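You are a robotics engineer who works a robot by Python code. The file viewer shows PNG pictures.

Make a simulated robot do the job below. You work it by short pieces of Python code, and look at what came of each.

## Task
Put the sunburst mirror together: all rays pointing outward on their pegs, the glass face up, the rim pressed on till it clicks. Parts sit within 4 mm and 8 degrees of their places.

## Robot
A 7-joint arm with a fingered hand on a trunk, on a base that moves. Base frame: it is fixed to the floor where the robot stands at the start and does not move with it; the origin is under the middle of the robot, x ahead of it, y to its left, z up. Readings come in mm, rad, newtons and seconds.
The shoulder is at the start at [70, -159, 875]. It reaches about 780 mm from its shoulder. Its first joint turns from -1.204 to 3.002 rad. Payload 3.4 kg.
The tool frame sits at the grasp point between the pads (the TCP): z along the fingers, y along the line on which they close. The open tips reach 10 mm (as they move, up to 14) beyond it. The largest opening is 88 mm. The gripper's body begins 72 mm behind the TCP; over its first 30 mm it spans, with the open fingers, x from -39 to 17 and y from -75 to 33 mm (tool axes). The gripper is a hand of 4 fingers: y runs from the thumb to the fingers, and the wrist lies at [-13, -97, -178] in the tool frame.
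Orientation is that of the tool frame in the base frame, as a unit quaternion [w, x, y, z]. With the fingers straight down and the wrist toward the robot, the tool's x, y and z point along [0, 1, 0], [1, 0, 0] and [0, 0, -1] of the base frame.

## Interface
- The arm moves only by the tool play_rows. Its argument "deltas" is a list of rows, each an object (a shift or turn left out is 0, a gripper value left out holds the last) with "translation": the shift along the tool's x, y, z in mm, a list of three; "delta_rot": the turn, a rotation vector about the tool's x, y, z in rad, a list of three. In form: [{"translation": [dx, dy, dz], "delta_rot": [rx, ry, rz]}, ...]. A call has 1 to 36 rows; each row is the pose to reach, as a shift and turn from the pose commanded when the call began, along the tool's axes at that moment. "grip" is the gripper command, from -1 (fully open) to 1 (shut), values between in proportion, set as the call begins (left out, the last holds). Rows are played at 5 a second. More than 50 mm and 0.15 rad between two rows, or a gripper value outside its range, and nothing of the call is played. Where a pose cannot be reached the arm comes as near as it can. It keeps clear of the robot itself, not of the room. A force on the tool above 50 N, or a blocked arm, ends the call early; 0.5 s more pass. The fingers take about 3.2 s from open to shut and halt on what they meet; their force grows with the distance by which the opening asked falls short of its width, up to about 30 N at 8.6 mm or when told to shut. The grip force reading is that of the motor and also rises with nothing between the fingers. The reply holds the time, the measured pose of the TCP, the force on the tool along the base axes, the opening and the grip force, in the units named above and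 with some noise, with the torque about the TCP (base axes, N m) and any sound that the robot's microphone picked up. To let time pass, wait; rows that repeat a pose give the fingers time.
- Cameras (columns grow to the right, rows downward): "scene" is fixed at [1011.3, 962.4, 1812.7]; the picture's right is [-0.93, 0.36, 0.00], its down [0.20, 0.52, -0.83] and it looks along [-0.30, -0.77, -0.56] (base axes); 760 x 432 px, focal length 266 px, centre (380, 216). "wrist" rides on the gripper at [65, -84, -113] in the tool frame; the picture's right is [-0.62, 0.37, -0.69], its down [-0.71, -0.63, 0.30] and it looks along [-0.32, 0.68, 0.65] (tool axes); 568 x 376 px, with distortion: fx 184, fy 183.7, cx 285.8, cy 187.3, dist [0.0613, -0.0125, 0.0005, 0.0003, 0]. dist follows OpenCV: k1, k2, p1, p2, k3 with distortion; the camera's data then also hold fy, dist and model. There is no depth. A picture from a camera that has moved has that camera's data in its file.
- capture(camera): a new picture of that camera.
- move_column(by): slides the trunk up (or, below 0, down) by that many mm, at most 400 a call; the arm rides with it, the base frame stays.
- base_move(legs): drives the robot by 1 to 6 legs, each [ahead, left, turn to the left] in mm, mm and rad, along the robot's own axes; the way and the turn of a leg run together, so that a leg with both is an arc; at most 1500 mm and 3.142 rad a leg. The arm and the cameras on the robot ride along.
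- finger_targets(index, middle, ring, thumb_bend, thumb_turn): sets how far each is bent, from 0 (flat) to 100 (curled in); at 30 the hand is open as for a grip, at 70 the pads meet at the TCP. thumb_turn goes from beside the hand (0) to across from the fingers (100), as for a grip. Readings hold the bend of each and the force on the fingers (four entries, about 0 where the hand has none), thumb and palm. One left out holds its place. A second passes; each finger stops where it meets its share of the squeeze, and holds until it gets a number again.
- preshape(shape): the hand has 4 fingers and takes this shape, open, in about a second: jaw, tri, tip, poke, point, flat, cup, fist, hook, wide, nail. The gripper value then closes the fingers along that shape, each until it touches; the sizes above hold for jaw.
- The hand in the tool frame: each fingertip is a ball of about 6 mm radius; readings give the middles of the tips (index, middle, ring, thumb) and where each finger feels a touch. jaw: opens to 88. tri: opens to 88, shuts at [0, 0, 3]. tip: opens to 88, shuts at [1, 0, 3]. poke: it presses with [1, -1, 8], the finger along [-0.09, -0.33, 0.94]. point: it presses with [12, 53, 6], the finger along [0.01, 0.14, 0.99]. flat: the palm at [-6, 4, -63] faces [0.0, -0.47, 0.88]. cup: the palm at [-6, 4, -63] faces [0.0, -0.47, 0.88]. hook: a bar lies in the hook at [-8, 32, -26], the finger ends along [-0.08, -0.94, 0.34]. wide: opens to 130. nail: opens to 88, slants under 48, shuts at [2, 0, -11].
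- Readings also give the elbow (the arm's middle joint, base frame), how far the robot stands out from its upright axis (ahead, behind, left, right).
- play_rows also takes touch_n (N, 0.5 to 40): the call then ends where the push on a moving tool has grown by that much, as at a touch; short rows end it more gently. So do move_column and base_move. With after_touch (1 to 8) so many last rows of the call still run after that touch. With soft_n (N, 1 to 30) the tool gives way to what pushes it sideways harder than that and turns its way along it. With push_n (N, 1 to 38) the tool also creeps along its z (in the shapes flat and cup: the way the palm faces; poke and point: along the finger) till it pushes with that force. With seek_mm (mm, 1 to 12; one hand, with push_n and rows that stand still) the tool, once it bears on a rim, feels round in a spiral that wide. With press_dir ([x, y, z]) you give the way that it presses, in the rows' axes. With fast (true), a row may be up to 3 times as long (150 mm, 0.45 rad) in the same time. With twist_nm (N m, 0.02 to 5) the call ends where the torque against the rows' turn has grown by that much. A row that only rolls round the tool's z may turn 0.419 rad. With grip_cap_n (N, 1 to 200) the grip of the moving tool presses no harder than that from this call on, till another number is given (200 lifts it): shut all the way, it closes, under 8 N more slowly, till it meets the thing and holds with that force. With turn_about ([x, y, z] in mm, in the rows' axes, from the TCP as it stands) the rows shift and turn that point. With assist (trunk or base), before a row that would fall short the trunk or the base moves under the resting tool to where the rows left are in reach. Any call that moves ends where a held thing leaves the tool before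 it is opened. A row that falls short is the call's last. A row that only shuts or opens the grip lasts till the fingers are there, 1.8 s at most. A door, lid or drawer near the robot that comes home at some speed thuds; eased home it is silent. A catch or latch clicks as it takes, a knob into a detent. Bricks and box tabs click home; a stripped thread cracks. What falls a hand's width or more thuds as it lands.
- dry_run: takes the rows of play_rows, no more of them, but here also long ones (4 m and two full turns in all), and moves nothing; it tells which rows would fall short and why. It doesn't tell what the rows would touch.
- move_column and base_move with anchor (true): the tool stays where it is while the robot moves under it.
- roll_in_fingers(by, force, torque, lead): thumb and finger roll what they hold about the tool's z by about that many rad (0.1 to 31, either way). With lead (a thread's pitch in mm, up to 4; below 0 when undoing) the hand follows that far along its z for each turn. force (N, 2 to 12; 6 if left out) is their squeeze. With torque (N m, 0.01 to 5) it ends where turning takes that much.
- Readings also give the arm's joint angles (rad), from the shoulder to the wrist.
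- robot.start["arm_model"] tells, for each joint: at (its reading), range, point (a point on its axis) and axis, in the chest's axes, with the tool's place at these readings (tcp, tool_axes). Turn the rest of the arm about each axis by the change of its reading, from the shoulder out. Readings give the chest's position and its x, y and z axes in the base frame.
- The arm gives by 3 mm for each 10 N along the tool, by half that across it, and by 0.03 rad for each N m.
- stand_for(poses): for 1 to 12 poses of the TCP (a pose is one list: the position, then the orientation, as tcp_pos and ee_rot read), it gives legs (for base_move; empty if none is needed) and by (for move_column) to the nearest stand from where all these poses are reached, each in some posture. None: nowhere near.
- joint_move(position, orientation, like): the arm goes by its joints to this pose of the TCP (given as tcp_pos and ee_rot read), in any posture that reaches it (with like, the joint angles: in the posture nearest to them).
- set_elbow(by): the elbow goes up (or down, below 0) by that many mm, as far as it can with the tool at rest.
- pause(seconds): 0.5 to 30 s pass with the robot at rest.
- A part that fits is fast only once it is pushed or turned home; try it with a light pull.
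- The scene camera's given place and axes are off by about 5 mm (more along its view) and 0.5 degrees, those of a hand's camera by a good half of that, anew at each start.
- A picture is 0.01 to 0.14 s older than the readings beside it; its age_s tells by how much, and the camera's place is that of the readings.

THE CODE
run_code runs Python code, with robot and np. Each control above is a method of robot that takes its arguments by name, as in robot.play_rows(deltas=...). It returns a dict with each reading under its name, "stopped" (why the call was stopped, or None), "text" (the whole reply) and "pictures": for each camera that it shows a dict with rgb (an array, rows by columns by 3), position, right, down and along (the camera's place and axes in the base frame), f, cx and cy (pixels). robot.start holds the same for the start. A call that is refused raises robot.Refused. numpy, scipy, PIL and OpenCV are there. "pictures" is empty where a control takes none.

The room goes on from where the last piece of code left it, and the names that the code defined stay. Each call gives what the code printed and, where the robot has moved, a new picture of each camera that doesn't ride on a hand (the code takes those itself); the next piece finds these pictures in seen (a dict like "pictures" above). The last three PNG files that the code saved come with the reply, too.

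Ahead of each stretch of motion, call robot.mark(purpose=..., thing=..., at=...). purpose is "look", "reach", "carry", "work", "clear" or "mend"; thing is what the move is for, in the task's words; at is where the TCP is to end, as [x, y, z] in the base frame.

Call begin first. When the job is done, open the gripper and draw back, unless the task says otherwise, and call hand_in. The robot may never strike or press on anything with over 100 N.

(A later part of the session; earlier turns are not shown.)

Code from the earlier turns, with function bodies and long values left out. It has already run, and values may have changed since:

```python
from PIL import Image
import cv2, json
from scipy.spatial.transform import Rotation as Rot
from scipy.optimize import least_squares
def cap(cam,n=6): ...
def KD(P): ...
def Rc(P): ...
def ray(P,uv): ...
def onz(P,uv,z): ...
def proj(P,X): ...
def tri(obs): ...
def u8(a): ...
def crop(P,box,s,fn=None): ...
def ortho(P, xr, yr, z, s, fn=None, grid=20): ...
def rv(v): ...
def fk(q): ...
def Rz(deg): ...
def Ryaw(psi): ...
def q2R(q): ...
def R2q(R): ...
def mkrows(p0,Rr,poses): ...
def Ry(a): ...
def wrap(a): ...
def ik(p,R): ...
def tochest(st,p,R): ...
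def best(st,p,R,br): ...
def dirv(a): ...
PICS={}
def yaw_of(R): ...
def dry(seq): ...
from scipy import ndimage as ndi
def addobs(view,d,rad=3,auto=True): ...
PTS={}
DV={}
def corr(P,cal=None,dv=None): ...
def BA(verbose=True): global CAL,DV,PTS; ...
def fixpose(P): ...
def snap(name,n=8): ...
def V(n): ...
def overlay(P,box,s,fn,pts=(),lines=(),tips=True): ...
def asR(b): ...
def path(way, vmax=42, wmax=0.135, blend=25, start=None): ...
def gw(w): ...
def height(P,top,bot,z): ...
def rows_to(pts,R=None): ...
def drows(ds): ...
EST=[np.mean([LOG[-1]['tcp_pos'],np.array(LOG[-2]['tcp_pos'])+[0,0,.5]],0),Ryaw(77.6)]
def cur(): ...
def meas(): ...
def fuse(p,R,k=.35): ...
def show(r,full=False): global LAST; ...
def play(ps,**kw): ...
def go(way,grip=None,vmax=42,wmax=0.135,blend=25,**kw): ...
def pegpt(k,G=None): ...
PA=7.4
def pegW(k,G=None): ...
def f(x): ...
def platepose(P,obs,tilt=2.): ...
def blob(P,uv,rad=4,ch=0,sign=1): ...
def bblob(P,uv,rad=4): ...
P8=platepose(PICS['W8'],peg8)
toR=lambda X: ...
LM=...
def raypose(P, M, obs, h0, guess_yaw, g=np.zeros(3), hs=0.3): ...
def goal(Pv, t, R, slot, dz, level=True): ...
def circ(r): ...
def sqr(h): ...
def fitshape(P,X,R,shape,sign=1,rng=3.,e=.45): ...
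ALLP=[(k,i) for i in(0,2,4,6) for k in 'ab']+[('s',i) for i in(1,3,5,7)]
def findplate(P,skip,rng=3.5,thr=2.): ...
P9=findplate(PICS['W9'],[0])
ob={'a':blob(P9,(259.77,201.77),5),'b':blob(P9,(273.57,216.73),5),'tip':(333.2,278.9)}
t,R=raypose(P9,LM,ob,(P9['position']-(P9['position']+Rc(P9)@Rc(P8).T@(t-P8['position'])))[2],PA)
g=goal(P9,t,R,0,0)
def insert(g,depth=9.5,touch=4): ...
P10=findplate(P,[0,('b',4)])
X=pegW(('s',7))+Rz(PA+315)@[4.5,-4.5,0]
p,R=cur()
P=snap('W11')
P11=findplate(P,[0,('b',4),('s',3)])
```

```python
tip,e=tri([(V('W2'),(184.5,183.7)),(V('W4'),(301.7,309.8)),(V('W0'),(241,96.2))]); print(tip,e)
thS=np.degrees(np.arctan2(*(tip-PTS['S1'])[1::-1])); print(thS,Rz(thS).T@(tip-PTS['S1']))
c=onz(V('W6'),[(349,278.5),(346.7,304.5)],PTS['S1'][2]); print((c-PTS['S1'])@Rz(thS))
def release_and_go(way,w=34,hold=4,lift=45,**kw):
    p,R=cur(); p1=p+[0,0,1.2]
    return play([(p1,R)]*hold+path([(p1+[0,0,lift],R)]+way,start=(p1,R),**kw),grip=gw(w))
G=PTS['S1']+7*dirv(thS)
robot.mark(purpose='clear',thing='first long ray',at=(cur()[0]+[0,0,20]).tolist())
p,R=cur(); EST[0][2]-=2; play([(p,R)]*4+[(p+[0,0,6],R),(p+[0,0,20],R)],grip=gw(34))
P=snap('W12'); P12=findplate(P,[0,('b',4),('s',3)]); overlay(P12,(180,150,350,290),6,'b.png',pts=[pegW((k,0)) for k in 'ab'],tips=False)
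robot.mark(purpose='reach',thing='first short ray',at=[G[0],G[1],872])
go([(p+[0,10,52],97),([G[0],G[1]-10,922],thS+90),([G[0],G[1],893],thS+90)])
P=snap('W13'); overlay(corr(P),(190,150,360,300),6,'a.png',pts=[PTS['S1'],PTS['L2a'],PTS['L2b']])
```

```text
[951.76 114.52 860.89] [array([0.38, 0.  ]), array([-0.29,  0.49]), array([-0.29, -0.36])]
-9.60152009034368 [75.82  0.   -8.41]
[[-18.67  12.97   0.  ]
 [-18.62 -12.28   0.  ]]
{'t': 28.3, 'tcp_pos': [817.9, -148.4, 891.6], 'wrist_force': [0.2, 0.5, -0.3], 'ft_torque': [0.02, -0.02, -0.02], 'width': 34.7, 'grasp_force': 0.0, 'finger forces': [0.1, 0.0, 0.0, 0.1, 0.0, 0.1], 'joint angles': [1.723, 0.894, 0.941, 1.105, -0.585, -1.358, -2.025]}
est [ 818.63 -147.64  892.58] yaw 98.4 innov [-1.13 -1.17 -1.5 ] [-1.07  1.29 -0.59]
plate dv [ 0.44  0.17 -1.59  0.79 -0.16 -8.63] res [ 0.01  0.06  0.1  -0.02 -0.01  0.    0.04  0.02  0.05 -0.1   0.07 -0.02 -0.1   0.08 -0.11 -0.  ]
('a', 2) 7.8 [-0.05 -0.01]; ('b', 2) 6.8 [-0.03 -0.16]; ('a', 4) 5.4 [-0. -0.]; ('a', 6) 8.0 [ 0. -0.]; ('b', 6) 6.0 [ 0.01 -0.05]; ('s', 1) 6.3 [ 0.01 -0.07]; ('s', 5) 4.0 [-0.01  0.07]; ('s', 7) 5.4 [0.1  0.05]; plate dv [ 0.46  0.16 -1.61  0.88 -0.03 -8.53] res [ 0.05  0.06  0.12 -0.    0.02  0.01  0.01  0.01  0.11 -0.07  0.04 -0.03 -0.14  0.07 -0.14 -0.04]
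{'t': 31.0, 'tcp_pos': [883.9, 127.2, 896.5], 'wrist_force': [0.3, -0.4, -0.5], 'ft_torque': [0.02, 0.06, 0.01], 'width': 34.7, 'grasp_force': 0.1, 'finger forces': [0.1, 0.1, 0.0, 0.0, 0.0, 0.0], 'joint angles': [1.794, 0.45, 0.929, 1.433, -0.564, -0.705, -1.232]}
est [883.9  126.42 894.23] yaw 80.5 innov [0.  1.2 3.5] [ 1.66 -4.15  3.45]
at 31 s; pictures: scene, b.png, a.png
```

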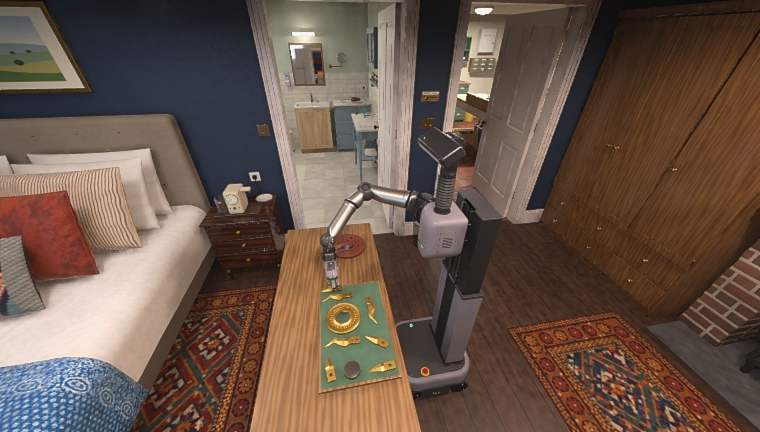

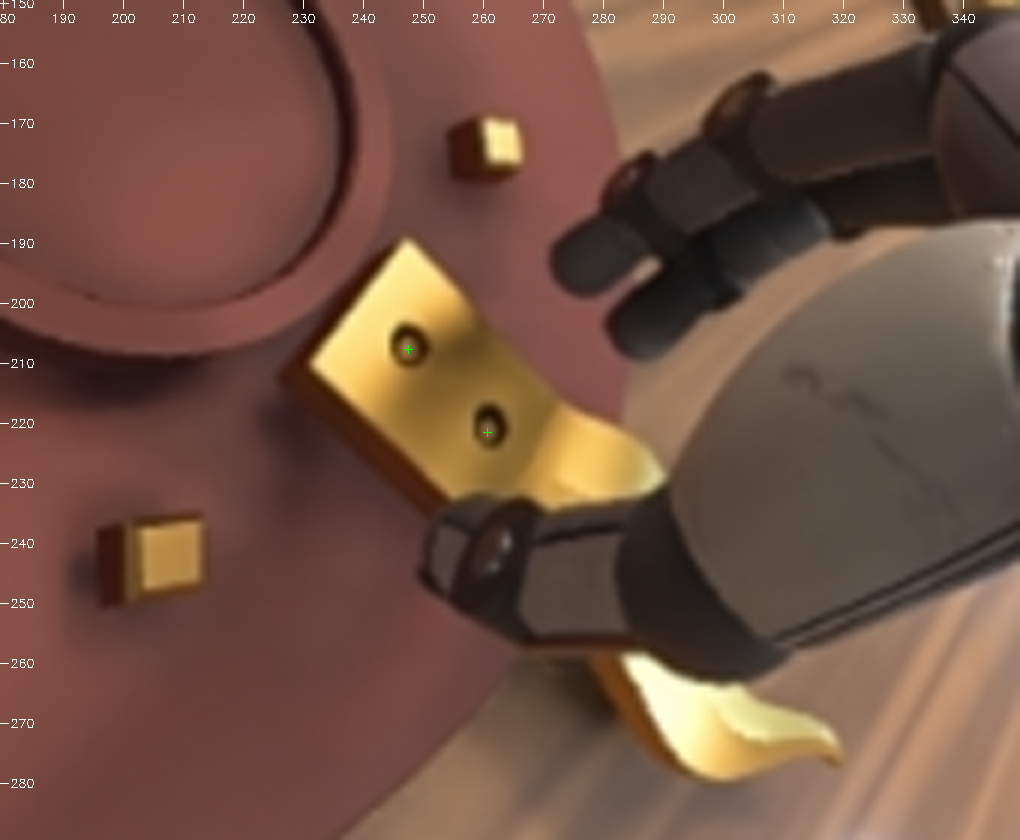

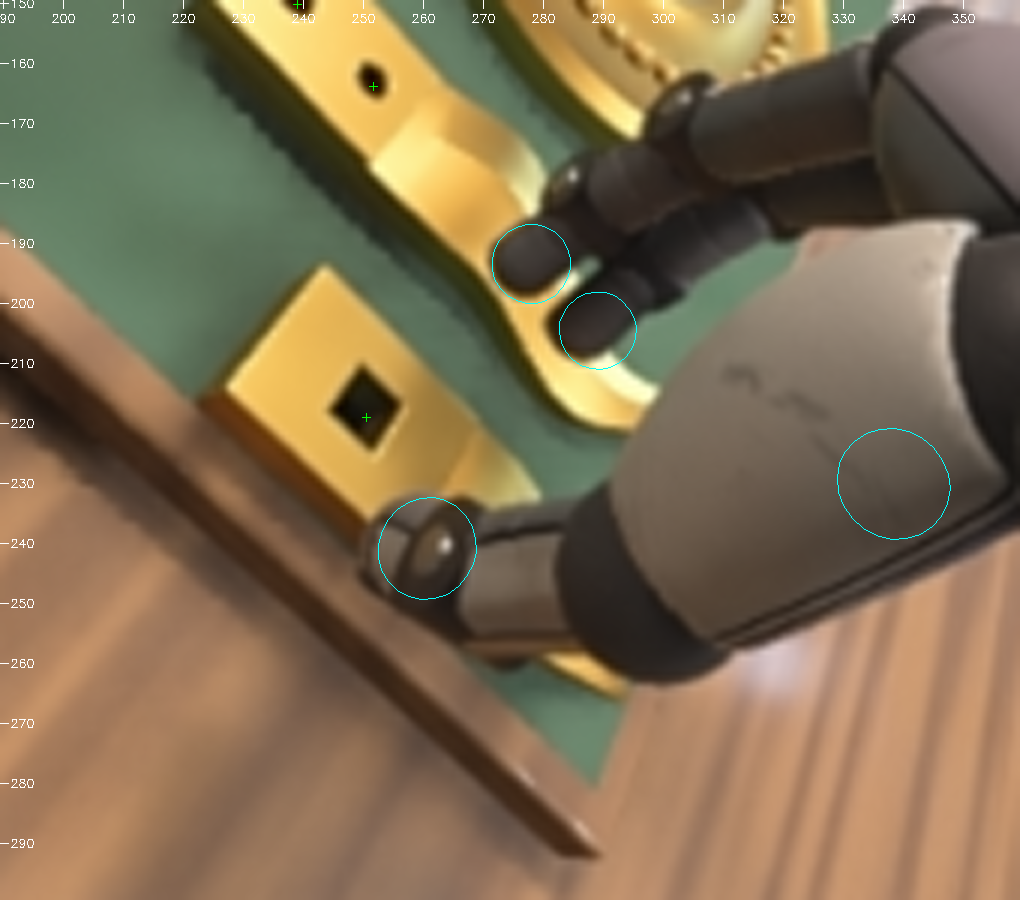

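```python
DIM=dict(w=13.,e=19.,r=3.1,h=5.05)
def rootmodel(kind,xl=14,xr=8,D=None):
    D=D or DIM; p=[];n=[];g=[]
    for y in np.linspace(-11,11,14): p.append([-D['e'],y,0]); n.append([-1,0,0]); g.append(0)
    for x in np.arange(-17,xl,1.6): p.append([x,D['w'],0]); n.append([0,1,0]); g.append(1)
    for x in np.arange(-17,xr,1.6): p.append([x,-D['w'],0]); n.append([0,-1,0]); g.append(2)
    for j,(c,(pp,nn)) in enumerate([([-9,0,0],circ(D['r'])),([9,0,0],circ(D['r']))] if kind=='L' else [([0,0,0],sqr(D['h']))]):
        p+=list(pp+c); n+=list(-nn); g+=[3+j]*len(pp)
    return np.array(p,float),np.array(n,float),np.array(g)
def edges(P,X,N,rng,img):
    uv=proj(P,X); T=np.cross([0,0,1.],N); tt=proj(P,X+.1*T)-uv; nn=np.c_[tt[:,1],-tt[:,0]]; nn/=np.linalg.norm(nn,axis=1)[:,None]
    nn*=np.sign(((proj(P,X+.1*N)-uv)*nn).sum(1))[:,None]
    s=np.arange(-rng,rng+.01,.05); pr=ndi.map_coordinates(img,[uv[:,1,None]+nn[:,1,None]*s,uv[:,0,None]+nn[:,0,None]*s],order=3,prefilter=False,mode='nearest')
    d=-ndi.gaussian_filter1d(pr,8,axis=1,order=1,mode='nearest')*20; i=d.argmax(1)
    return uv+nn*s[i][:,None],nn,d.max(1)
TIP={'L':np.array([114.6,9.2,-7]),'S':np.array([75,0,-7.])}
def rootfit(P,kind,t,R,zs=1.,tilt=(.003,.003),xl=14,xr=8,tip=None,gx=8,rngs=(4,2,1.5),v=True):
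    if 'spr' not in P: P['spr']=ndi.spline_filter(P['rgb'][...,0]*.6+P['rgb'][...,1]*.4,3)
    p,n,g=rootmodel(kind,xl,xr); x=np.zeros(6); t=np.array(t,float); z0=(t+R@[gx,0,0])[2]
    pose=lambda x:(t+x[:3],R@rv(x[3:]))
    for rng in rngs:
        tt,RR=pose(x); e,nn,st=edges(P,tt+p@RR.T,n@RR.T,rng,P['spr']); w=np.clip(st/25,0,1)
        def f(x):
            tt,RR=pose(x); r=[((proj(P,tt+p@RR.T)-e)*nn).sum(1)*w/.35,[((tt+RR@[gx,0,0])[2]-z0)/zs,x[3]/tilt[0],x[4]/tilt[1]]]
            if tip is not None: r.append((proj(P,tt+RR@TIP[kind])[0]-tip)/.4)
            return np.concatenate(r)
        s=least_squares(f,x,loss='soft_l1',x_scale=[1,1,1,.02,.02,.02]); x=s.x
    tt,RR=pose(x); r=((proj(P,tt+p@RR.T)-e)*nn).sum(1)
    if v: print('root',tt,'dir %.2f'%np.degrees(np.arctan2(RR[1,0],RR[0,0])),'roll,pitch',np.degrees(x[3:5]),'edge res',np.array([np.median(r[g==k]) for k in np.unique(g)]),'in tool',P['tR'].T@(tt-P['tp']))
    return tt,RR
def V(n):
    P=PICS[n]; Q=corr(P,None,DV.get(n)); C=corr(P); Rd=Rc(Q)@Rc(C).T; Q['tR']=Rd@P['tR']; Q['tp']=Q['position']+Rd@(P['tp']-C['position']); return Q
addobs('W13',{'S1':(250.5,217.5)},8); addobs('W13',{'L2b':(251.6,162.7),'L2a':(239,148.7)},4); BA(False)
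ZT=np.mean([p[2] for p in PTS.values()]); print(ZT,DV['W13'])
for n in('W3','W5','W6'): rootfit(V(n),'L',(PTS['L1a']+PTS['L1b'])/2,Rz(-12.5),zs=.05)
rootfit(V('W13'),'L',(PTS['L2a']+PTS['L2b'])/2,Rz(-9),zs=.05)
for n in('W2','W6','W13'): t,R=rootfit(V(n),'S',PTS['S1'],Rz(-9.6),zs=.05)
print('free z')
for n in('W5','W6'): rootfit(V(n),'L',(PTS['L1a']+PTS['L1b'])/2,Rz(-12.5),zs=50)
rootfit(V('W13'),'S',PTS['S1'],Rz(-9.6),zs=50)
for z in(869,869.5,870): print(rootfit(P12,'L',[*pegW(('s',0))[:2],z],Rz(PA),zs=.05)[0]-pegW(('s',0)))
ortho(V('W13'),(840,930),(90,200),ZT,8,'a.png',10)
```

```text
cal [ 1.38  3.03  0.21 -2.06 -1.7   1.83] sd [2.27 1.31 2.15 2.44 2.87 2.6 ] rms px 0.04247782900047517
869.853490720206 [ 0.32 -0.52 -0.03 -0.22 -0.13 -0.39]
root [732.52 155.4  870.17] dir -12.53 roll,pitch [-0.03  0.  ] edge res [-0.03  0.05  0.   -0.1  -0.15] in tool [ 19.24   3.11 129.4 ]
root [732.5  155.52 870.16] dir -12.42 roll,pitch [-0.06 -0.  ] edge res [ 0.    0.1   0.03 -0.05 -0.08] in tool [ 7.66 -0.84 29.71]
root [732.54 155.41 870.17] dir -12.71 roll,pitch [-0.02  0.04] edge res [ 0.    0.    0.02 -0.05 -0.05] in tool [10.08  0.12  1.72]
root [843.43 179.57 869.72] dir -8.53 roll,pitch [-0.07 -0.01] edge res [ 0.05  0.05 -0.   -0.05 -0.2 ] in tool [49.06 45.53 26.58]
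root [876.5  127.34 869.74] dir -9.47 roll,pitch [-0.  0.] edge res [-0.05 -0.05 -0.08 -0.23] in tool [ 69.41  48.93 312.15]
root [876.38 127.37 869.74] dir -9.36 roll,pitch [0.03 0.01] edge res [-0.11 -0.02 -0.05 -0.2 ] in tool [-136.41    4.19    3.1 ]
root [876.49 127.45 869.74] dir -9.32 roll,pitch [-0.01  0.02] edge res [-0.   -0.   -0.02 -0.3 ] in tool [ 7.92 -0.48 26.69]
free z
root [732.73 155.79 869.62] dir -12.44 roll,pitch [-0.01 -0.01] edge res [-0.05  0.05  0.   -0.02 -0.1 ] in tool [ 7.48 -0.52 30.25]
root [732.71 155.62 869.84] dir -12.69 roll,pitch [0.03 0.02] edge res [-0.02 -0.02 -0.02 -0.   -0.05] in tool [9.96 0.36 2.05]
root [876.64 127.67 869.35] dir -9.28 roll,pitch [0.02 0.02] edge res [-0.02 -0.   -0.05 -0.28] in tool [ 7.81 -0.24 27.08]
root [ 810.97 -148.3   869.  ] dir 8.38 roll,pitch [-0.01 -0.06] edge res [-0.15  0.15  0.05  0.2   0.2 ] in tool [ 8.87  1.38 20.75]
[-0.44  0.4   0.5 ]
root [ 810.83 -148.64  869.5 ] dir 8.43 roll,pitch [-0.05 -0.04] edge res [-0.1   0.2   0.1   0.2   0.17] in tool [ 9.03  1.07 20.24]
[-0.57  0.06  1.  ]
root [ 810.69 -148.97  869.99] dir 8.46 roll,pitch [-0.08 -0.03] edge res [-0.05  0.22  0.14  0.2   0.13] in tool [ 9.21  0.76 19.74]
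[-0.72 -0.27  1.49]
at 31 s; pictures: a.png
```

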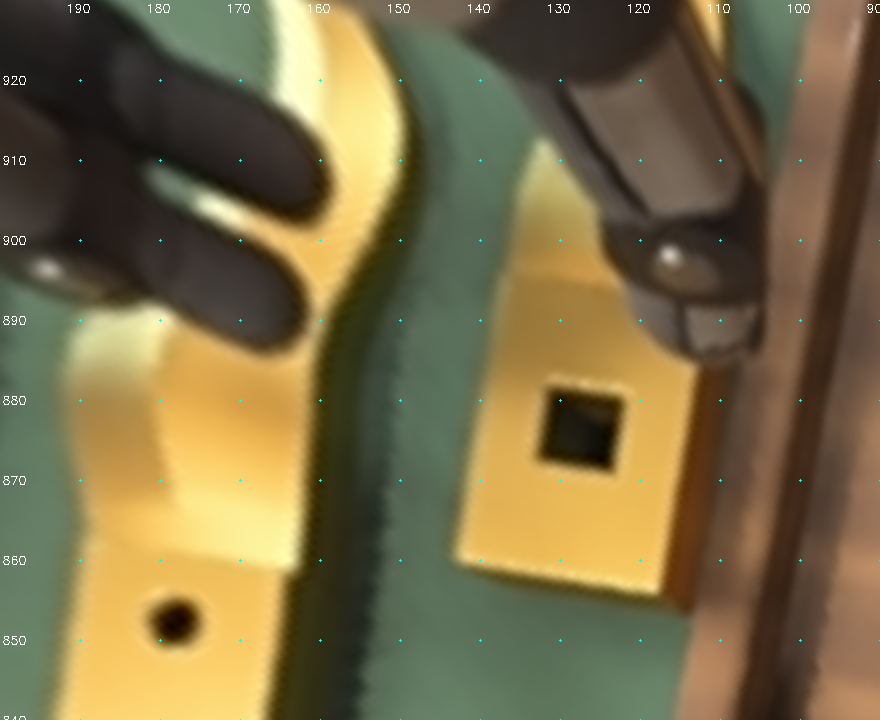

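```python
DIM.update(r=3.03,h=4.8)
def grasp(Pv,t,R,gx,w=None,yo=0.,h=2.1,cap=14):
    th=np.degrees(np.arctan2(R[1,0],R[0,0])); Rg=Ryaw(th+90); pg=t-Rg@[gx,yo,h]
    p,Rr=cur(); d=pg-Pv['tp']; Rn=Rg@Pv['tR'].T@Rr; print('move',d); q=p+d
    kw={} if w is None else {'grip':gw(w)}
    r=play([(q+[0,0,z],Rn) for z in(-d[2]*.8,-d[2]*.6,-d[2]*.4,-d[2]*.2,1.5,0)],touch_n=2,**kw)
    if r['stopped'] and r['tcp_pos'][2]>q[2]+3.5: print('EARLY'); return False
    p,Rr=cur(); r=play([(p+[0,0,.3 if r['stopped'] else 0],Rr)],grip=1,grip_cap_n=cap)
    return 17<r['width']<26
ok=grasp(V('W13'),t,R,6,w=31,yo=.3); print(ok)
P=snap('W14'); Q=corr(P); overlay(Q,(210,150,350,290),7,'a.png')
rootfit(Q,'S',Q['tp']+Q['tR']@[6,0,2],Rz(-9.3),zs=3,xl=-9,xr=-2)
```

```text
move [ -1.9   -0.44 -24.62]
{'stopped': "stopped in row 6: the force on the tool changed by as much as was asked; the commanded pose now lies on the row's line, as far along as the tool got", 't': 32.9, 'tcp_pos': [881.0, 125.4, 872.0], 'wrist_force': [-0.3, 0.4, -0.4], 'ft_torque': [-0.01, -0.01, -0.02], 'width': 31.3, 'grasp_force': 0.0, 'finger forces': [0.0, 0.0, 0.0, 0.1, 0.1, 0.1], 'joint angles': [1.735, 0.443, 0.927, 1.407, -0.562, -0.684, -1.267]}
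est [881.65 125.78 872.  ] yaw 80.6 innov [-1.   -0.58  0.  ] [4.01 2.95 2.44]
{'t': 34.4, 'tcp_pos': [881.1, 125.5, 872.1], 'wrist_force': [0.0, 0.6, 0.4], 'ft_torque': [0.0, 0.01, 0.01], 'width': 21.2, 'grasp_force': 13.9, 'finger forces': [5.9, 6.5, 0.0, 0.0, 12.5, 0.1], 'touch': [[7.8, 14.2, 3.4], [-8.1, 13.0, 3.3], None, [0.9, -11.4, 1.7]], 'joint angles': [1.737, 0.442, 0.927, 1.405, -0.562, -0.684, -1.267]}
est [881.46 125.68 872.23] yaw 80.7 innov [-0.55 -0.28 -0.2 ] [2.4  1.77 1.46]
True
root [876.46 129.   869.13] dir -11.00 roll,pitch [-0.06 -0.02] edge res [-0.05  0.11  0.09 -0.  ] in tool [5.13 2.69 3.01]
at 34 s; pictures: scene, a.png
```

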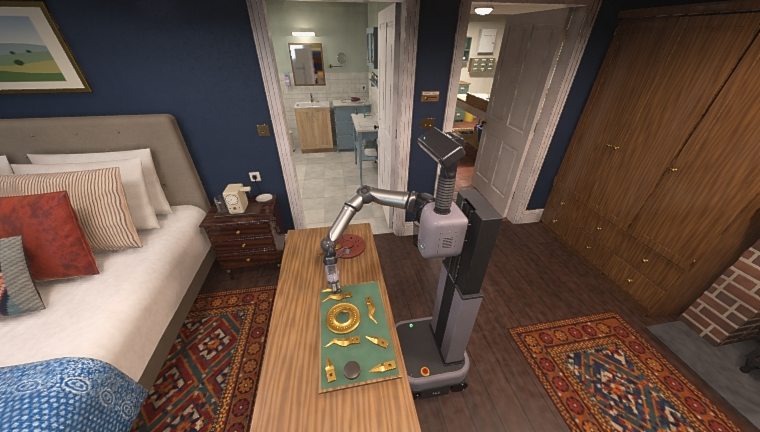

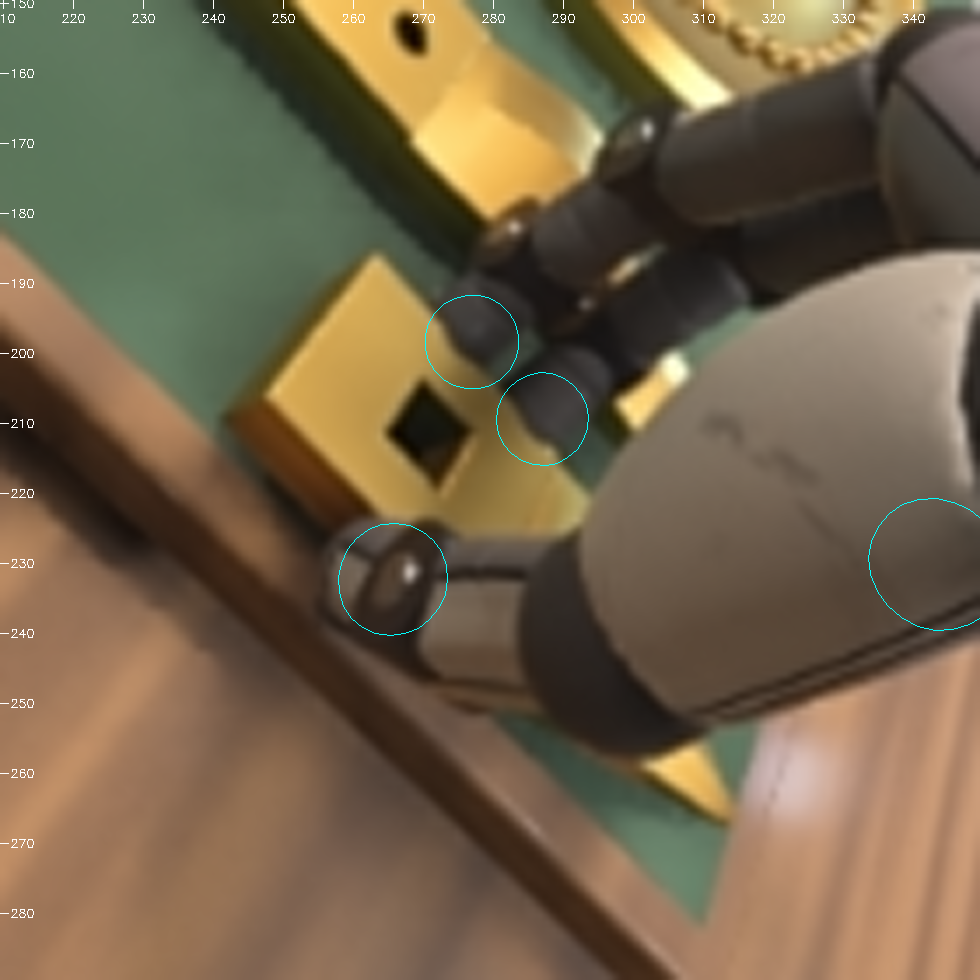

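```python
addobs('W14',{k:proj(corr(PICS['W14']),PTS[k])[0] for k in('L2a','L2b')},5); BA(False)
Q=V('W14'); t,R=rootfit(Q,'S',[876.5,128.5,PTS['S1'][2]],Rz(-11),zs=.4,xl=-9,xr=-2); print(R.T@(onz(Q,(315,267.7),t[2]-7)-t))
TIP['S']=R.T@(onz(Q,(315,267.7),t[2]-7)-t)
INH=(Q['tR'].T@(t-Q['tp']),Q['tR'].T@R)
PC=np.array([752.2,-156.6,870.]); PA=7.7
def slotpose(slot,dz):
    Rt=Rz(PA+45*slot)@INH[1].T; return pegW(('s',slot))+[0,0,9+dz]-Rt@INH[0],Rt
def carry(slot,name,via=(),dz=7,check=False):
    p,R=cur(); q,Rq=slotpose(slot,dz); way=[(p+[0,0,45],R)]+list(via)+[([q[0],q[1],922],Rq),(q,Rq)]
    if check: return dry(way+[(q-[0,0,18],Rq)])
    robot.mark(purpose='carry',thing=name,at=slotpose(slot,-8)[0].tolist()); go(way,vmax=38,blend=22)
carry(1,'',check=True)
```

```text
cal [ 1.57  3.09  0.25 -2.21 -2.    2.16] sd [2.28 1.31 2.15 2.41 2.82 2.54] rms px 0.04165683678294037
root [877.17 128.94 869.64] dir -11.02 roll,pitch [-0.07 -0.02] edge res [-0.05  0.15  0.1   0.  ] in tool [5.04 2.59 2.79]
[74.95 -1.57 -7.02]
every row is in reach
at 34 s; pictures: scene
```

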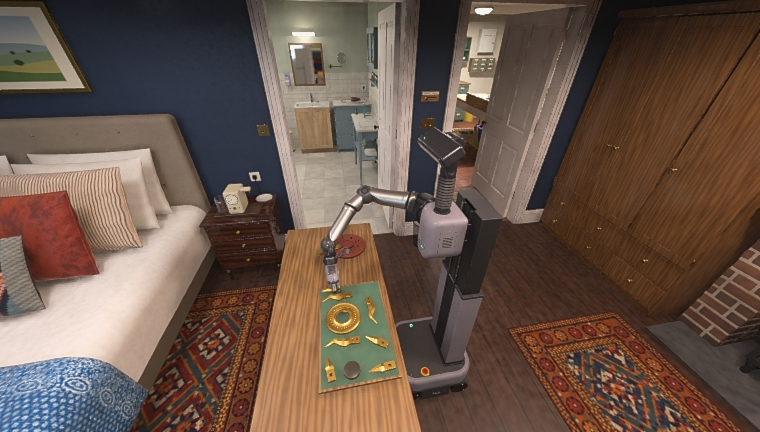

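```python
TIP['S']=R.T@(onz(Q,(315,267.7),t[2]-8.6)-t); print(TIP['S']); TIP['S'][1]=0
FILLED=[0]
carry(1,'first short ray')
P=snap('W15'); Q=findplate(P,FILLED+[1]); overlay(Q,(70,60,350,290),4,'a.png',pts=[pegW(k) for k in ALLP],tips=False); crop(Q,(230,175,330,280),9,'b.png')
```

```text
[76.63 -0.42 -8.62]
{'t': 37.5, 'tcp_pos': [793.7, -106.6, 888.8], 'wrist_force': [-0.1, 0.6, 0.4], 'ft_torque': [0.03, 0.02, -0.01], 'width': 21.2, 'grasp_force': 13.7, 'finger forces': [5.7, 6.9, 0.1, 0.0, 12.6, 0.0], 'touch': [[8.4, 14.0, 2.7], [-7.4, 12.7, 3.2], None, [0.3, -12.8, 1.9]], 'joint angles': [1.714, 0.709, 0.941, 1.148, -0.805, -1.644, -2.473]}
est [ 793.26 -106.91  888.76] yaw 144.4 innov [0.68 0.47 0.06] [2.36 0.84 2.65]
plate dv [-0.09  0.84  1.72 -7.32 -1.14 -6.26] res [-0.26  0.69  0.24  0.4  -0.4  -0.33  0.38  1.22 -0.65 -1.4   0.36 -0.15]
('a', 2) 2.0 [-0.66  0.06]; ('b', 2) 4.7 [-0.92  0.43]; ('a', 4) 2.6 [-0.27 -0.24]; ('b', 4) 3.1 [0.19 0.43]; ('a', 6) 3.0 [-0.72 -0.3 ]; ('b', 6) 2.6 [0.66 0.34]; ('s', 3) 0.4 [1.94 0.41]; ('s', 5) 1.8 [ 0.11 -0.02]; ('s', 7) 2.3 [ 0.16 -0.12]; plate dv [-0.14  0.82  1.68 -7.15 -1.06 -6.16] res [-0.26  0.74  0.28  0.45 -0.47 -0.38  0.39  1.29 -0.61 -1.25  0.34 -0.16]
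at 38 s; pictures: scene, a.png, b.png
```

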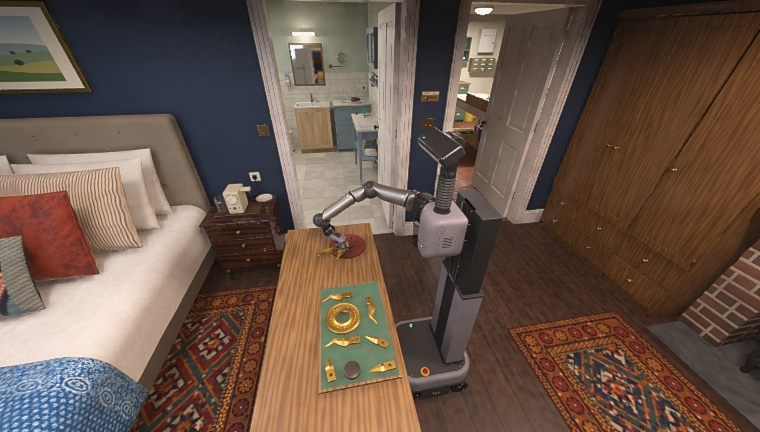

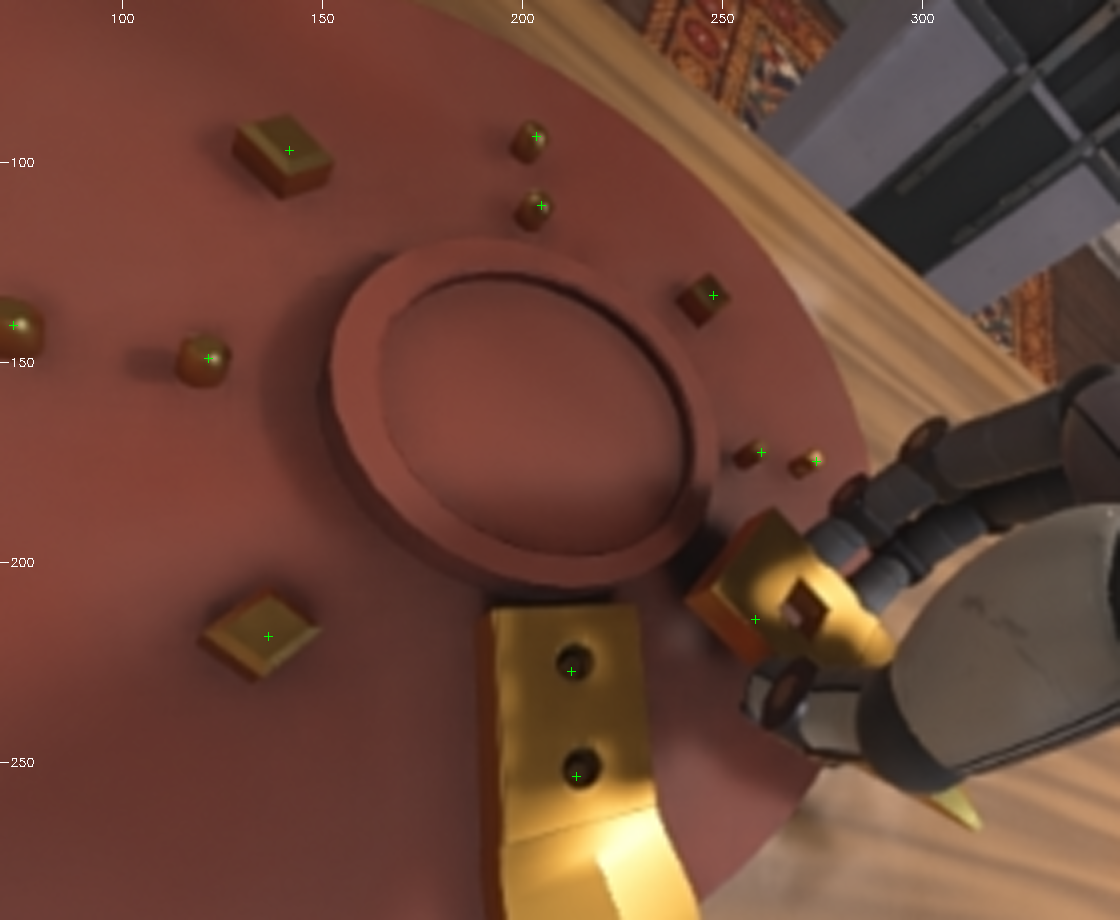

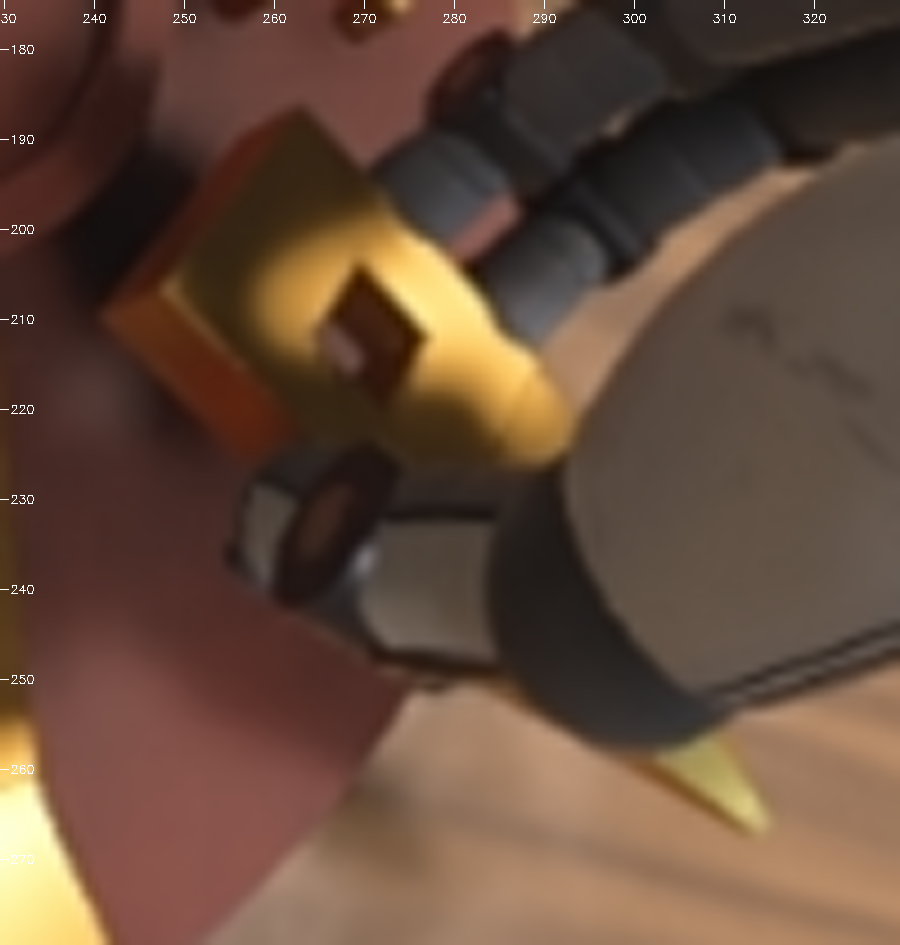

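```python
import io,contextlib
def quiet(f,*a,**k):
    with contextlib.redirect_stdout(io.StringIO()): return f(*a,**k)
QS={n:quiet(findplate,PICS[n],[0,('b',4),('s',3)]) for n in('W8','W9','W10','W12')}
def cedge(P,uv,nn,rng,sig=None):
    if 'spc' not in P: P['spc']=[ndi.spline_filter(np.sqrt(P['rgb'][...,c]+10),3) for c in range(3)]
    s=np.arange(-rng,rng+.01,.1); d=0
    for c in range(3):
        pr=ndi.map_coordinates(P['spc'][c],[uv[:,1,None]+nn[:,1,None]*s,uv[:,0,None]+nn[:,0,None]*s],order=3,prefilter=False,mode='nearest')
        d=d+(ndi.gaussian_filter1d(pr,3,axis=1,order=1,mode='nearest')*10)**2
    d=np.sqrt(d); i=(d*np.exp(-.5*(s/(sig or 3*rng))**2)).argmax(1); return uv+nn*s[i][:,None],d[np.arange(len(i)),i]
def imnorm(P,X,T):
    uv=proj(P,X); tt=proj(P,X+.1*T)-uv; nn=np.c_[tt[:,1],-tt[:,0]]; return uv,nn/(np.linalg.norm(nn,axis=1)[:,None]+1e-12)
def arc(P,C,side,half,n=40):
    a0=np.arctan2(*(P['position']-C)[1::-1])+(0 if side=='near' else np.pi); a=a0+np.radians(np.linspace(-half,half,n)); return np.c_[np.cos(a),np.sin(a),0*a]
def visible(uv): return (uv[:,0]>6)&(uv[:,1]>6)&(uv[:,1]<370)&((uv[:,0]<232)|((uv[:,1]<176)&(uv[:,0]<292)))
Q=QS['W10']; a=[ortho(Q,(705,800),(-205,-110),z,7,None,10) for z in(870,871.5)]; Image.fromarray(np.hstack(a)).save('a.png')
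for nm,side,half,r0,z0 in(('hub out','near',45,35.7,0),('hub in','far',50,30.8,0),('plate','far',180,95,-8)):
    x=np.array([r0,z0],float)
    for rng in(2.5,1.5):
        E=[]
        for Q in QS.values():
            N=arc(Q,PC,side,half,60); X=PC+N*x[0]+[0,0,x[1]]; uv,nn=imnorm(Q,X,np.cross([0,0,1.],N)); k=visible(uv); e,st=cedge(Q,uv[k],nn[k],rng); E.append((Q,N[k],e,nn[k]))
        f=lambda x:np.r_[np.concatenate([((proj(Q,PC+N*x[0]+[0,0,x[1]])-e)*nn).sum(1) for Q,N,e,nn in E])/.3,(x[1]-z0)/2]
        s=least_squares(f,x,loss='cauchy'); x=s.x
    print(nm,x,np.median(np.abs(s.fun))*.3,np.sqrt(np.diag(np.linalg.inv(s.jac.T@s.jac))))
```

```text
hub out [35.95  1.15] 0.09651628890485821 [0.07 0.2 ]
hub in [29.31  2.06] 0.1231155516457117 [0.25 0.3 ]
plate [94.78 -5.71] 0.38463581406802055 [0.04 0.09]
at 38 s; pictures: a.png
```

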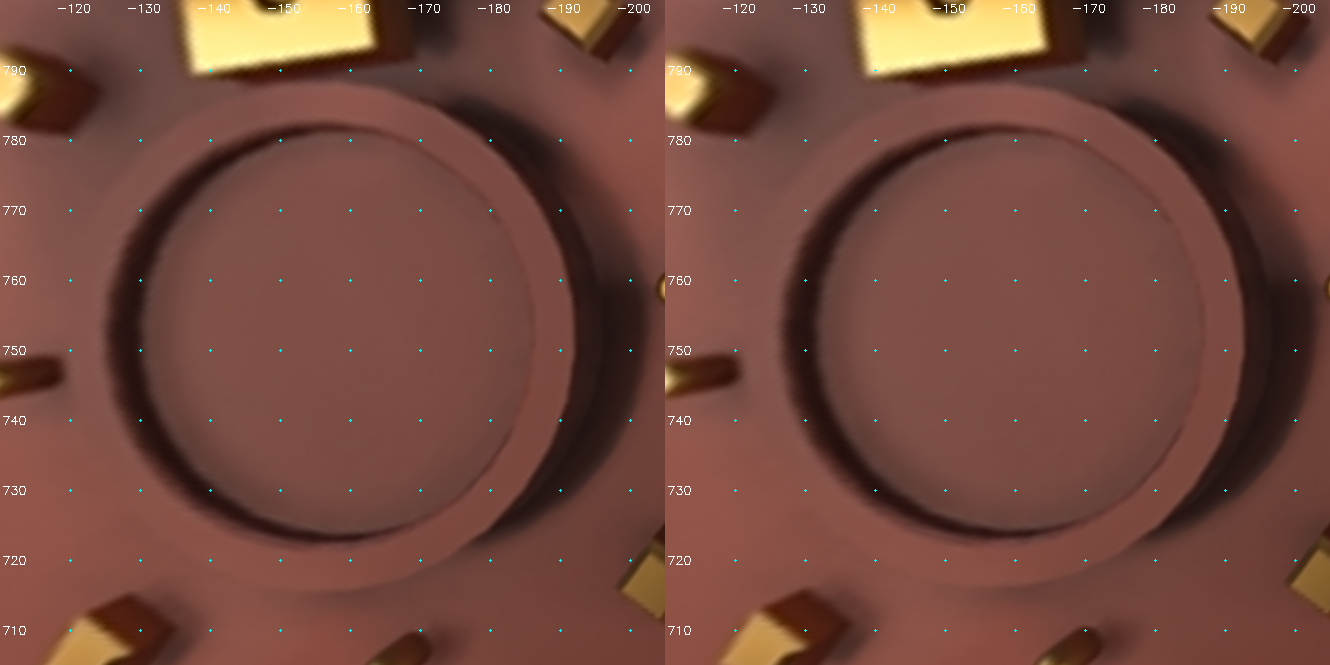

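```python
x=np.array([96,-8.])
for rng in(4,2.5,1.5):
    E=[]
    for Q in QS.values():
        N=arc(Q,PC,'far',180,120); X=PC+N*x[0]+[0,0,x[1]]; uv,nn=imnorm(Q,X,np.cross([0,0,1.],N)); k=visible(uv); e,st=cedge(Q,uv[k],nn[k],rng); E.append((Q,N[k],e,nn[k]))
    f=lambda x:np.concatenate([((proj(Q,PC+N*x[0]+[0,0,x[1]])-e)*nn).sum(1) for Q,N,e,nn in E])/.3
    s=least_squares(f,x,loss='soft_l1'); x=s.x; print(x,np.median(np.abs(s.fun))*.3)
print(s.fun[-70:]*.3)
PL=dict(R=x[0],z=x[1],pr=2.5,ph=4.45,ch=2.)
from scipy.spatial import ConvexHull
def pegverts(k):
    if k[0]=='s': base=np.array([[1,1,0],[1,-1,0],[-1,-1,0],[-1,1,0.]]); r,rt=PL['ph'],3.65
    else: base=circ(1)[0]; r,rt=PL['pr'],1.7
    v=np.vstack([base*r+[0,0,-8],base*r+[0,0,-PL['ch']],base*rt]); return pegW(k)+v@Rz(PA+45*k[1]).T
def hullpts(P,V3,step=1.3):
    uv=proj(P,V3); h=ConvexHull(uv).vertices; h=np.r_[h,h[0]]; L=np.r_[0,np.cumsum(np.linalg.norm(np.diff(uv[h],axis=0),axis=1))]
    ss=np.arange(.3,L[-1],step); i=np.searchsorted(L,ss)-1; T=V3[h[i+1]]-V3[h[i]]
    return V3[h[i]]+T*((ss-L[i])/(L[i+1]-L[i]))[:,None],T/np.linalg.norm(T,axis=1)[:,None]
PLACED={}
def platefeats(P,skip):
    F=[]
    for k in ALLP:
        if k[1] in skip or not visible(proj(P,pegW(k)))[0]: continue
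        F.append((str(k),*hullpts(P,pegverts(k)),1.))
    for nm,side,half,r,z,w in(('ho','near',55,36,1,1.),('hin','near',60,30.5,1,.7),('hif','far',75,30.5,1,.7),('pl','far',180,PL['R'],PL['z'],.4)):
        N=arc(P,PC,side,half,120 if nm=='pl' else 40)
        if nm=='pl':
            an=np.degrees(np.arctan2(N[:,1],N[:,0])); N=N[np.all([np.abs((an-PA-45*s+180)%360-180)>17 for s in skip],0)]
        if len(N): F.append((nm,PC+N*r+[0,0,z],np.cross([0,0,1.],N),w))
    for s_,(t,R) in PLACED.items():
        if s_ not in skip: continue
        p,n,g=rootmodel('L' if s_%2==0 else 'S',17,17); F.append(('ray%d'%s_,t+p@R.T,np.cross([0,0,1.],n@R.T),.7))
    return F
def setdv(P,x):
    Q=corr(P,None,x); C=corr(P); Rd=Rc(Q)@Rc(C).T; Q['tR']=Rd@P['tR']; Q['tp']=Q['position']+Rd@(P['tp']-C['position']); Q['dv']=x; return Q
def platefit(P,skip,x=None,v=True):
    cedge(P,np.array([[9.,9]]),np.array([[1.,0]]),1); x=np.zeros(6) if x is None else x
    for rng in(4,3,2,1.5,1.2,1.):
        Q=setdv(P,x); F=platefeats(Q,skip); X=np.vstack([f[1] for f in F]); T=np.vstack([f[2] for f in F]); w=np.concatenate([np.full(len(f[1]),f[3]) for f in F]); nm=np.concatenate([[f[0]]*len(f[1]) for f in F])
        uv,nn=imnorm(Q,X,T); k=visible(uv); X,uv,nn,w,nm=X[k],uv[k],nn[k],w[k],nm[k]; e,st=cedge(P,uv,nn,rng); w=w*np.clip(st/.6,0,1)
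        f=lambda x:np.r_[((proj(corr(P,None,x),X)-e)*nn).sum(1)*w/.4,x[3:5]/1.5,x[:3]/3,x[5]/10]
        x=least_squares(f,x,loss='cauchy' if rng<2.5 else 'soft_l1').x
    Q=setdv(P,x); r=((proj(Q,X)-e)*nn).sum(1); Q['X']=X
    if v: print('plate dv',x,'mad %.2f'%np.median(np.abs(r)),{str(n):round(float(np.median(r[nm==n])),2) for n in np.unique(nm)})
    return Q
for n,Q0 in QS.items():
    Q=platefit(PICS[n],[0]); print(n,'tcp diff',Q['tp']-Q0['tp'])
PLACED[0]=rootfit(Q,'L',pegW(('s',0))+[0,0,1],Rz(PA),zs=.05)
Q=platefit(PICS['W15'],[0,1])
def dots(P,box,s,fn,X):
    im=crop(P,box,s)
    for u in proj(P,X): cv2.circle(im,tuple(int(round(a)) for a in (u-box[:2]+.5)*s),1,(0,255,0),-1)
    Image.fromarray(im).save(fn)
dots(Q,(60,70,300,280),5,'a.png',Q['X'])
```

```text
[96.93 -7.39] 0.40177192122762195
[97.74 -8.08] 0.34442161839644503
[98.17 -8.54] 0.21419934389487416
[-0.26 -0.38 -0.11 -0.04  0.03  0.19  0.16  0.32  0.37  0.43  0.58  0.43  0.47  0.32  0.36  0.2  -0.07 -0.14 -0.24 -0.13 -0.03 -0.32  0.08 -0.12 -0.22 -0.11
 -0.11 -0.21 -0.21 -0.21 -0.11 -0.1  -0.2  -0.3  -0.2  -0.2  -0.2  -0.3  -0.1  -0.31 -0.21 -0.01 -0.21 -0.21  0.08  0.08 -0.33  0.07  0.16 -0.35 -0.06  0.03
 -0.18  0.   -0.21  0.07  0.14  0.52  0.79  0.65 -0.59 -0.83  0.82  0.86  0.8  -0.57 -0.25 -0.53 -0.57 -0.5 ]
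plate dv [-1.38 -0.2  -1.49  9.67 -5.73 -6.03] mad 0.30 {"('a', 2)": -0.11, "('a', 4)": -0.39, "('a', 6)": -0.0, "('b', 2)": -0.09, "('b', 4)": -0.26, "('b', 6)": 0.01, "('s', 3)": -0.1, "('s', 5)": -0.09, "('s', 7)": 0.18, 'hif': -0.14, 'hin': -0.4, 'ho': -0.3, 'pl': 0.41}
W8 tcp diff [-0.42 -0.15  0.43]
plate dv [-0.42 -1.53 -1.1   7.74 -0.09 -5.98] mad 0.29 {"('a', 2)": -0.15, "('a', 4)": -0.41, "('a', 6)": -0.05, "('b', 2)": -0.19, "('b', 4)": -0.42, "('b', 6)": 0.05, "('s', 1)": -0.18, "('s', 3)": -0.11, "('s', 5)": -0.19, "('s', 7)": 0.16, 'hif': 0.1, 'hin': -0.37, 'ho': -0.27, 'pl': 0.29}
W9 tcp diff [-0.11 -0.15 -0.01]
plate dv [-0.2  -0.49 -0.45  8.12 -0.52 -7.23] mad 0.29 {"('a', 2)": -0.17, "('a', 4)": -0.49, "('a', 6)": -0.12, "('b', 2)": -0.15, "('b', 4)": -0.35, "('b', 6)": -0.02, "('s', 1)": -0.15, "('s', 3)": -0.19, "('s', 5)": -0.13, "('s', 7)": 0.06, 'hif': 0.09, 'hin': -0.3, 'ho': -0.27, 'pl': 0.29}
W10 tcp diff [-0.07 -0.14  0.15]
plate dv [-0.28 -0.48 -0.7   6.82 -0.36 -6.33] mad 0.30 {"('a', 2)": -0.11, "('a', 4)": -0.39, "('a', 6)": -0.03, "('b', 2)": -0.11, "('b', 4)": -0.42, "('b', 6)": -0.1, "('s', 1)": -0.21, "('s', 3)": -0.1, "('s', 5)": -0.2, "('s', 7)": 0.09, 'hif': -0.09, 'hin': -0.32, 'ho': -0.3, 'pl': 0.28}
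W12 tcp diff [-0.14 -0.08  0.08]
root [ 809.96 -148.55  871.  ] dir 8.58 roll,pitch [-0.   -0.05] edge res [-0.1   0.15  0.05  0.27  0.25] in tool [ 9.04  0.92 20.22]
plate dv [ 1.74 -0.36 -1.39  6.81  9.03 -3.41] mad 0.31 {"('a', 2)": -0.02, "('a', 4)": -0.3, "('a', 6)": -0.5, "('b', 2)": -0.19, "('b', 4)": -0.21, "('b', 6)": -0.5, "('s', 3)": -0.02, "('s', 5)": -0.2, "('s', 7)": -0.1, 'hif': -0.51, 'hin': -0.39, 'ho': -0.25, 'pl': 0.49, 'ray0': -0.2}
at 38 s; pictures: a.png
```

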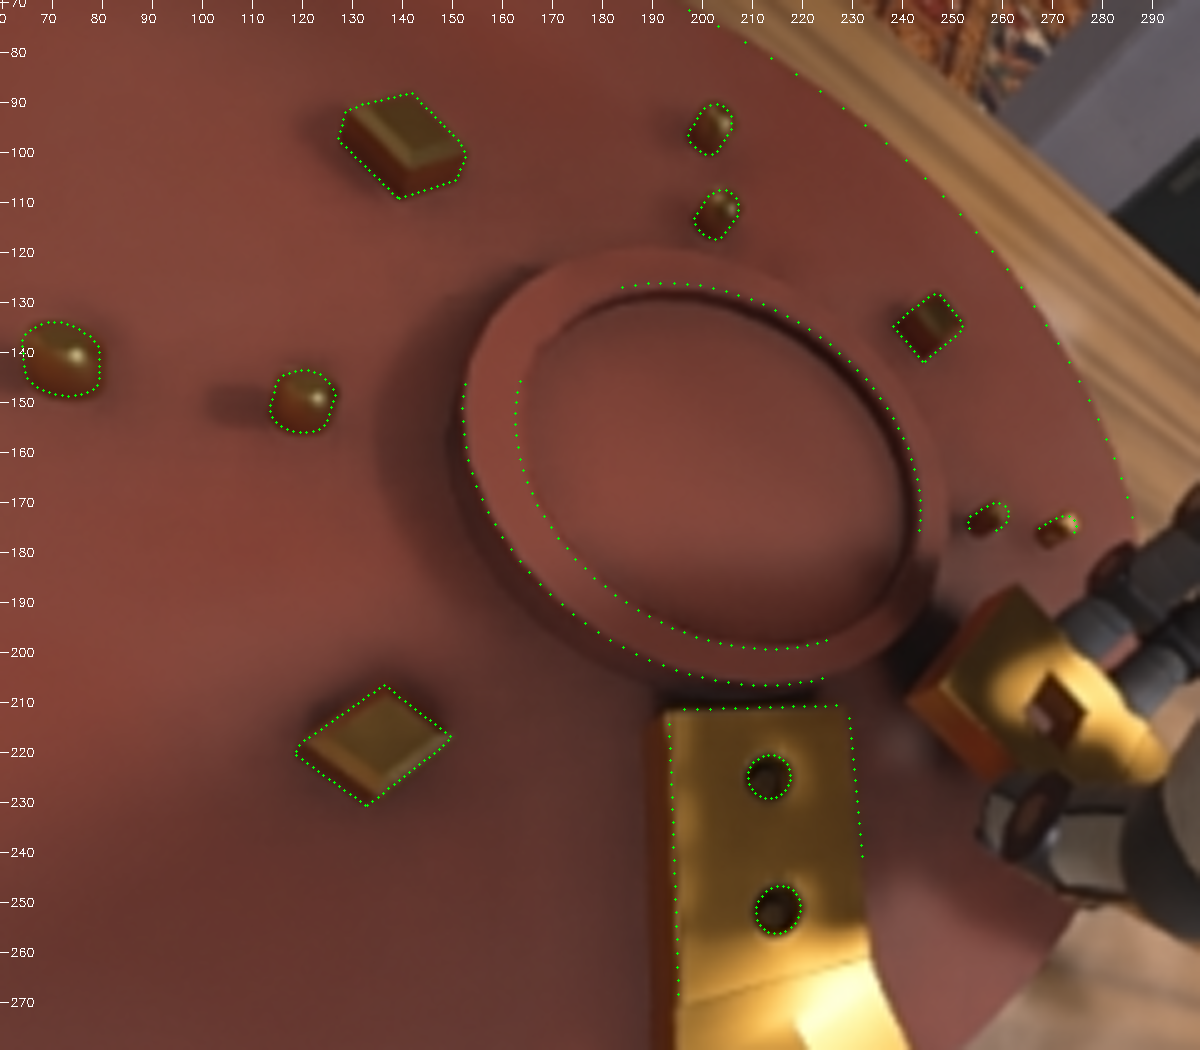

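```python
PL.update(pr=2.37,ph=4.4,R=98.4,z=-8.2)
import inspect
def platefeats(P,skip):
    F=[]
    for k in ALLP:
        if k[1] in skip or not visible(proj(P,pegW(k)))[0]: continue
        F.append((str(k),*hullpts(P,pegverts(k)),1.))
    for nm,side,half,r,z,w in(('ho','near',55,35.85,1,1.),('hin','near',60,30.3,1,.7),('hif','far',75,30.3,1,.7),('pl','far',180,PL['R'],PL['z'],.3)):
        N=arc(P,PC,side,half,120 if nm=='pl' else 40)
        if nm=='pl':
            an=np.degrees(np.arctan2(N[:,1],N[:,0])); N=N[np.all([np.abs((an-PA-45*s+180)%360-180)>17 for s in skip],0)]
        if len(N): F.append((nm,PC+N*r+[0,0,z],np.cross([0,0,1.],N),w))
    for s_,(t,R) in PLACED.items():
        if s_ not in skip: continue
        p,n,g=rootmodel('L' if s_%2==0 else 'S',17,17); F.append(('ray%d'%s_,t+p@R.T,np.cross([0,0,1.],n@R.T),.5))
    return F
def handfit(P,kind,tip=None,fn='b.png',gx=None):
    t=P['tp']+P['tR']@INH[0]; R=P['tR']@INH[1]; gx=INH[0][0]
    p,n,g=rootmodel(kind,gx-15,gx-7); T=np.cross([0,0,1.],n)
    k=(g==0)|(g==2)&(p[:,0]<gx-8); p=np.vstack([p,p[k]-[0,0,9]]); T=np.vstack([T,T[k]]); g=np.r_[g,g[k]+10]
    x=np.zeros(6); z0=(t+R@[gx,0,0])[2]; pose=lambda x:(t+x[:3],R@rv(x[3:]))
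    for rng in(2.2,1.5,1.):
        tt,RR=pose(x); uv,nn=imnorm(P,tt+p@RR.T,T@RR.T); e,st=cedge(P,uv,nn,rng); w=np.clip(st/1.2,0,1)*np.where(g>=10,.4,1)
        def f(x):
            tt,RR=pose(x); r=[((proj(P,tt+p@RR.T)-e)*nn).sum(1)*w/.6,[((tt+RR@[gx,0,0])[2]-z0)/.12,x[3]/.01,x[4]/.03]]
            if tip is not None: r.append((proj(P,tt+RR@TIP[kind])[0]-tip)/.3)
            return np.concatenate(r)
        x=least_squares(f,x,loss='soft_l1',x_scale=[1,1,1,.02,.02,.02]).x
    tt,RR=pose(x); r=((proj(P,tt+p@RR.T)-e)*nn).sum(1)
    print('in hand shift',x[:3],'rpy',np.degrees(x[3:]),'res',np.array([np.median(r[g==k]) for k in np.unique(g)]),'tip',proj(P,tt+RR@TIP[kind]))
    dots(P,(225,170,345,290),8,fn,np.vstack([tt+p@RR.T,tt+RR@TIP[kind]])); return tt,RR
def goal(Pv,t,R,slot,dz=0):
    D=Rz(PA+45*slot)@R.T; tgt=pegW(('s',slot))+[0,0,dz]
    d=tgt+D@(Pv['tp']-(t+R@[0,0,-9]))-Pv['tp']; p,Rr=cur(); print('move',d,np.degrees(Rot.from_matrix(D).as_rotvec()))
    return p+d,D@Rr
Q=platefit(PICS['W15'],[0,1]); t,R=handfit(Q,'S',(315,267.7)); g=goal(Q,t,R,1)
```

```text
plate dv [ 2.1  -0.08 -1.79  5.73 12.74 -3.14] mad 0.29 {"('a', 2)": -0.15, "('a', 4)": -0.3, "('a', 6)": -0.34, "('b', 2)": -0.29, "('b', 4)": -0.21, "('b', 6)": -0.3, "('s', 3)": -0.09, "('s', 5)": -0.15, "('s', 7)": 0.0, 'hif': -0.41, 'hin': -0.2, 'ho': -0.19, 'pl': 0.3, 'ray0': -0.2}
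in hand shift [ 0.38 -0.24  0.  ] rpy [-0.55  0.01  0.11] res [-0.15 -0.13 -0.68 -0.09  0.3   0.26] tip [[315.03 267.69]]
move [-2.02 -0.93 -6.32] [-0.11 -0.33 -0.03]
at 38 s; pictures: b.png
```

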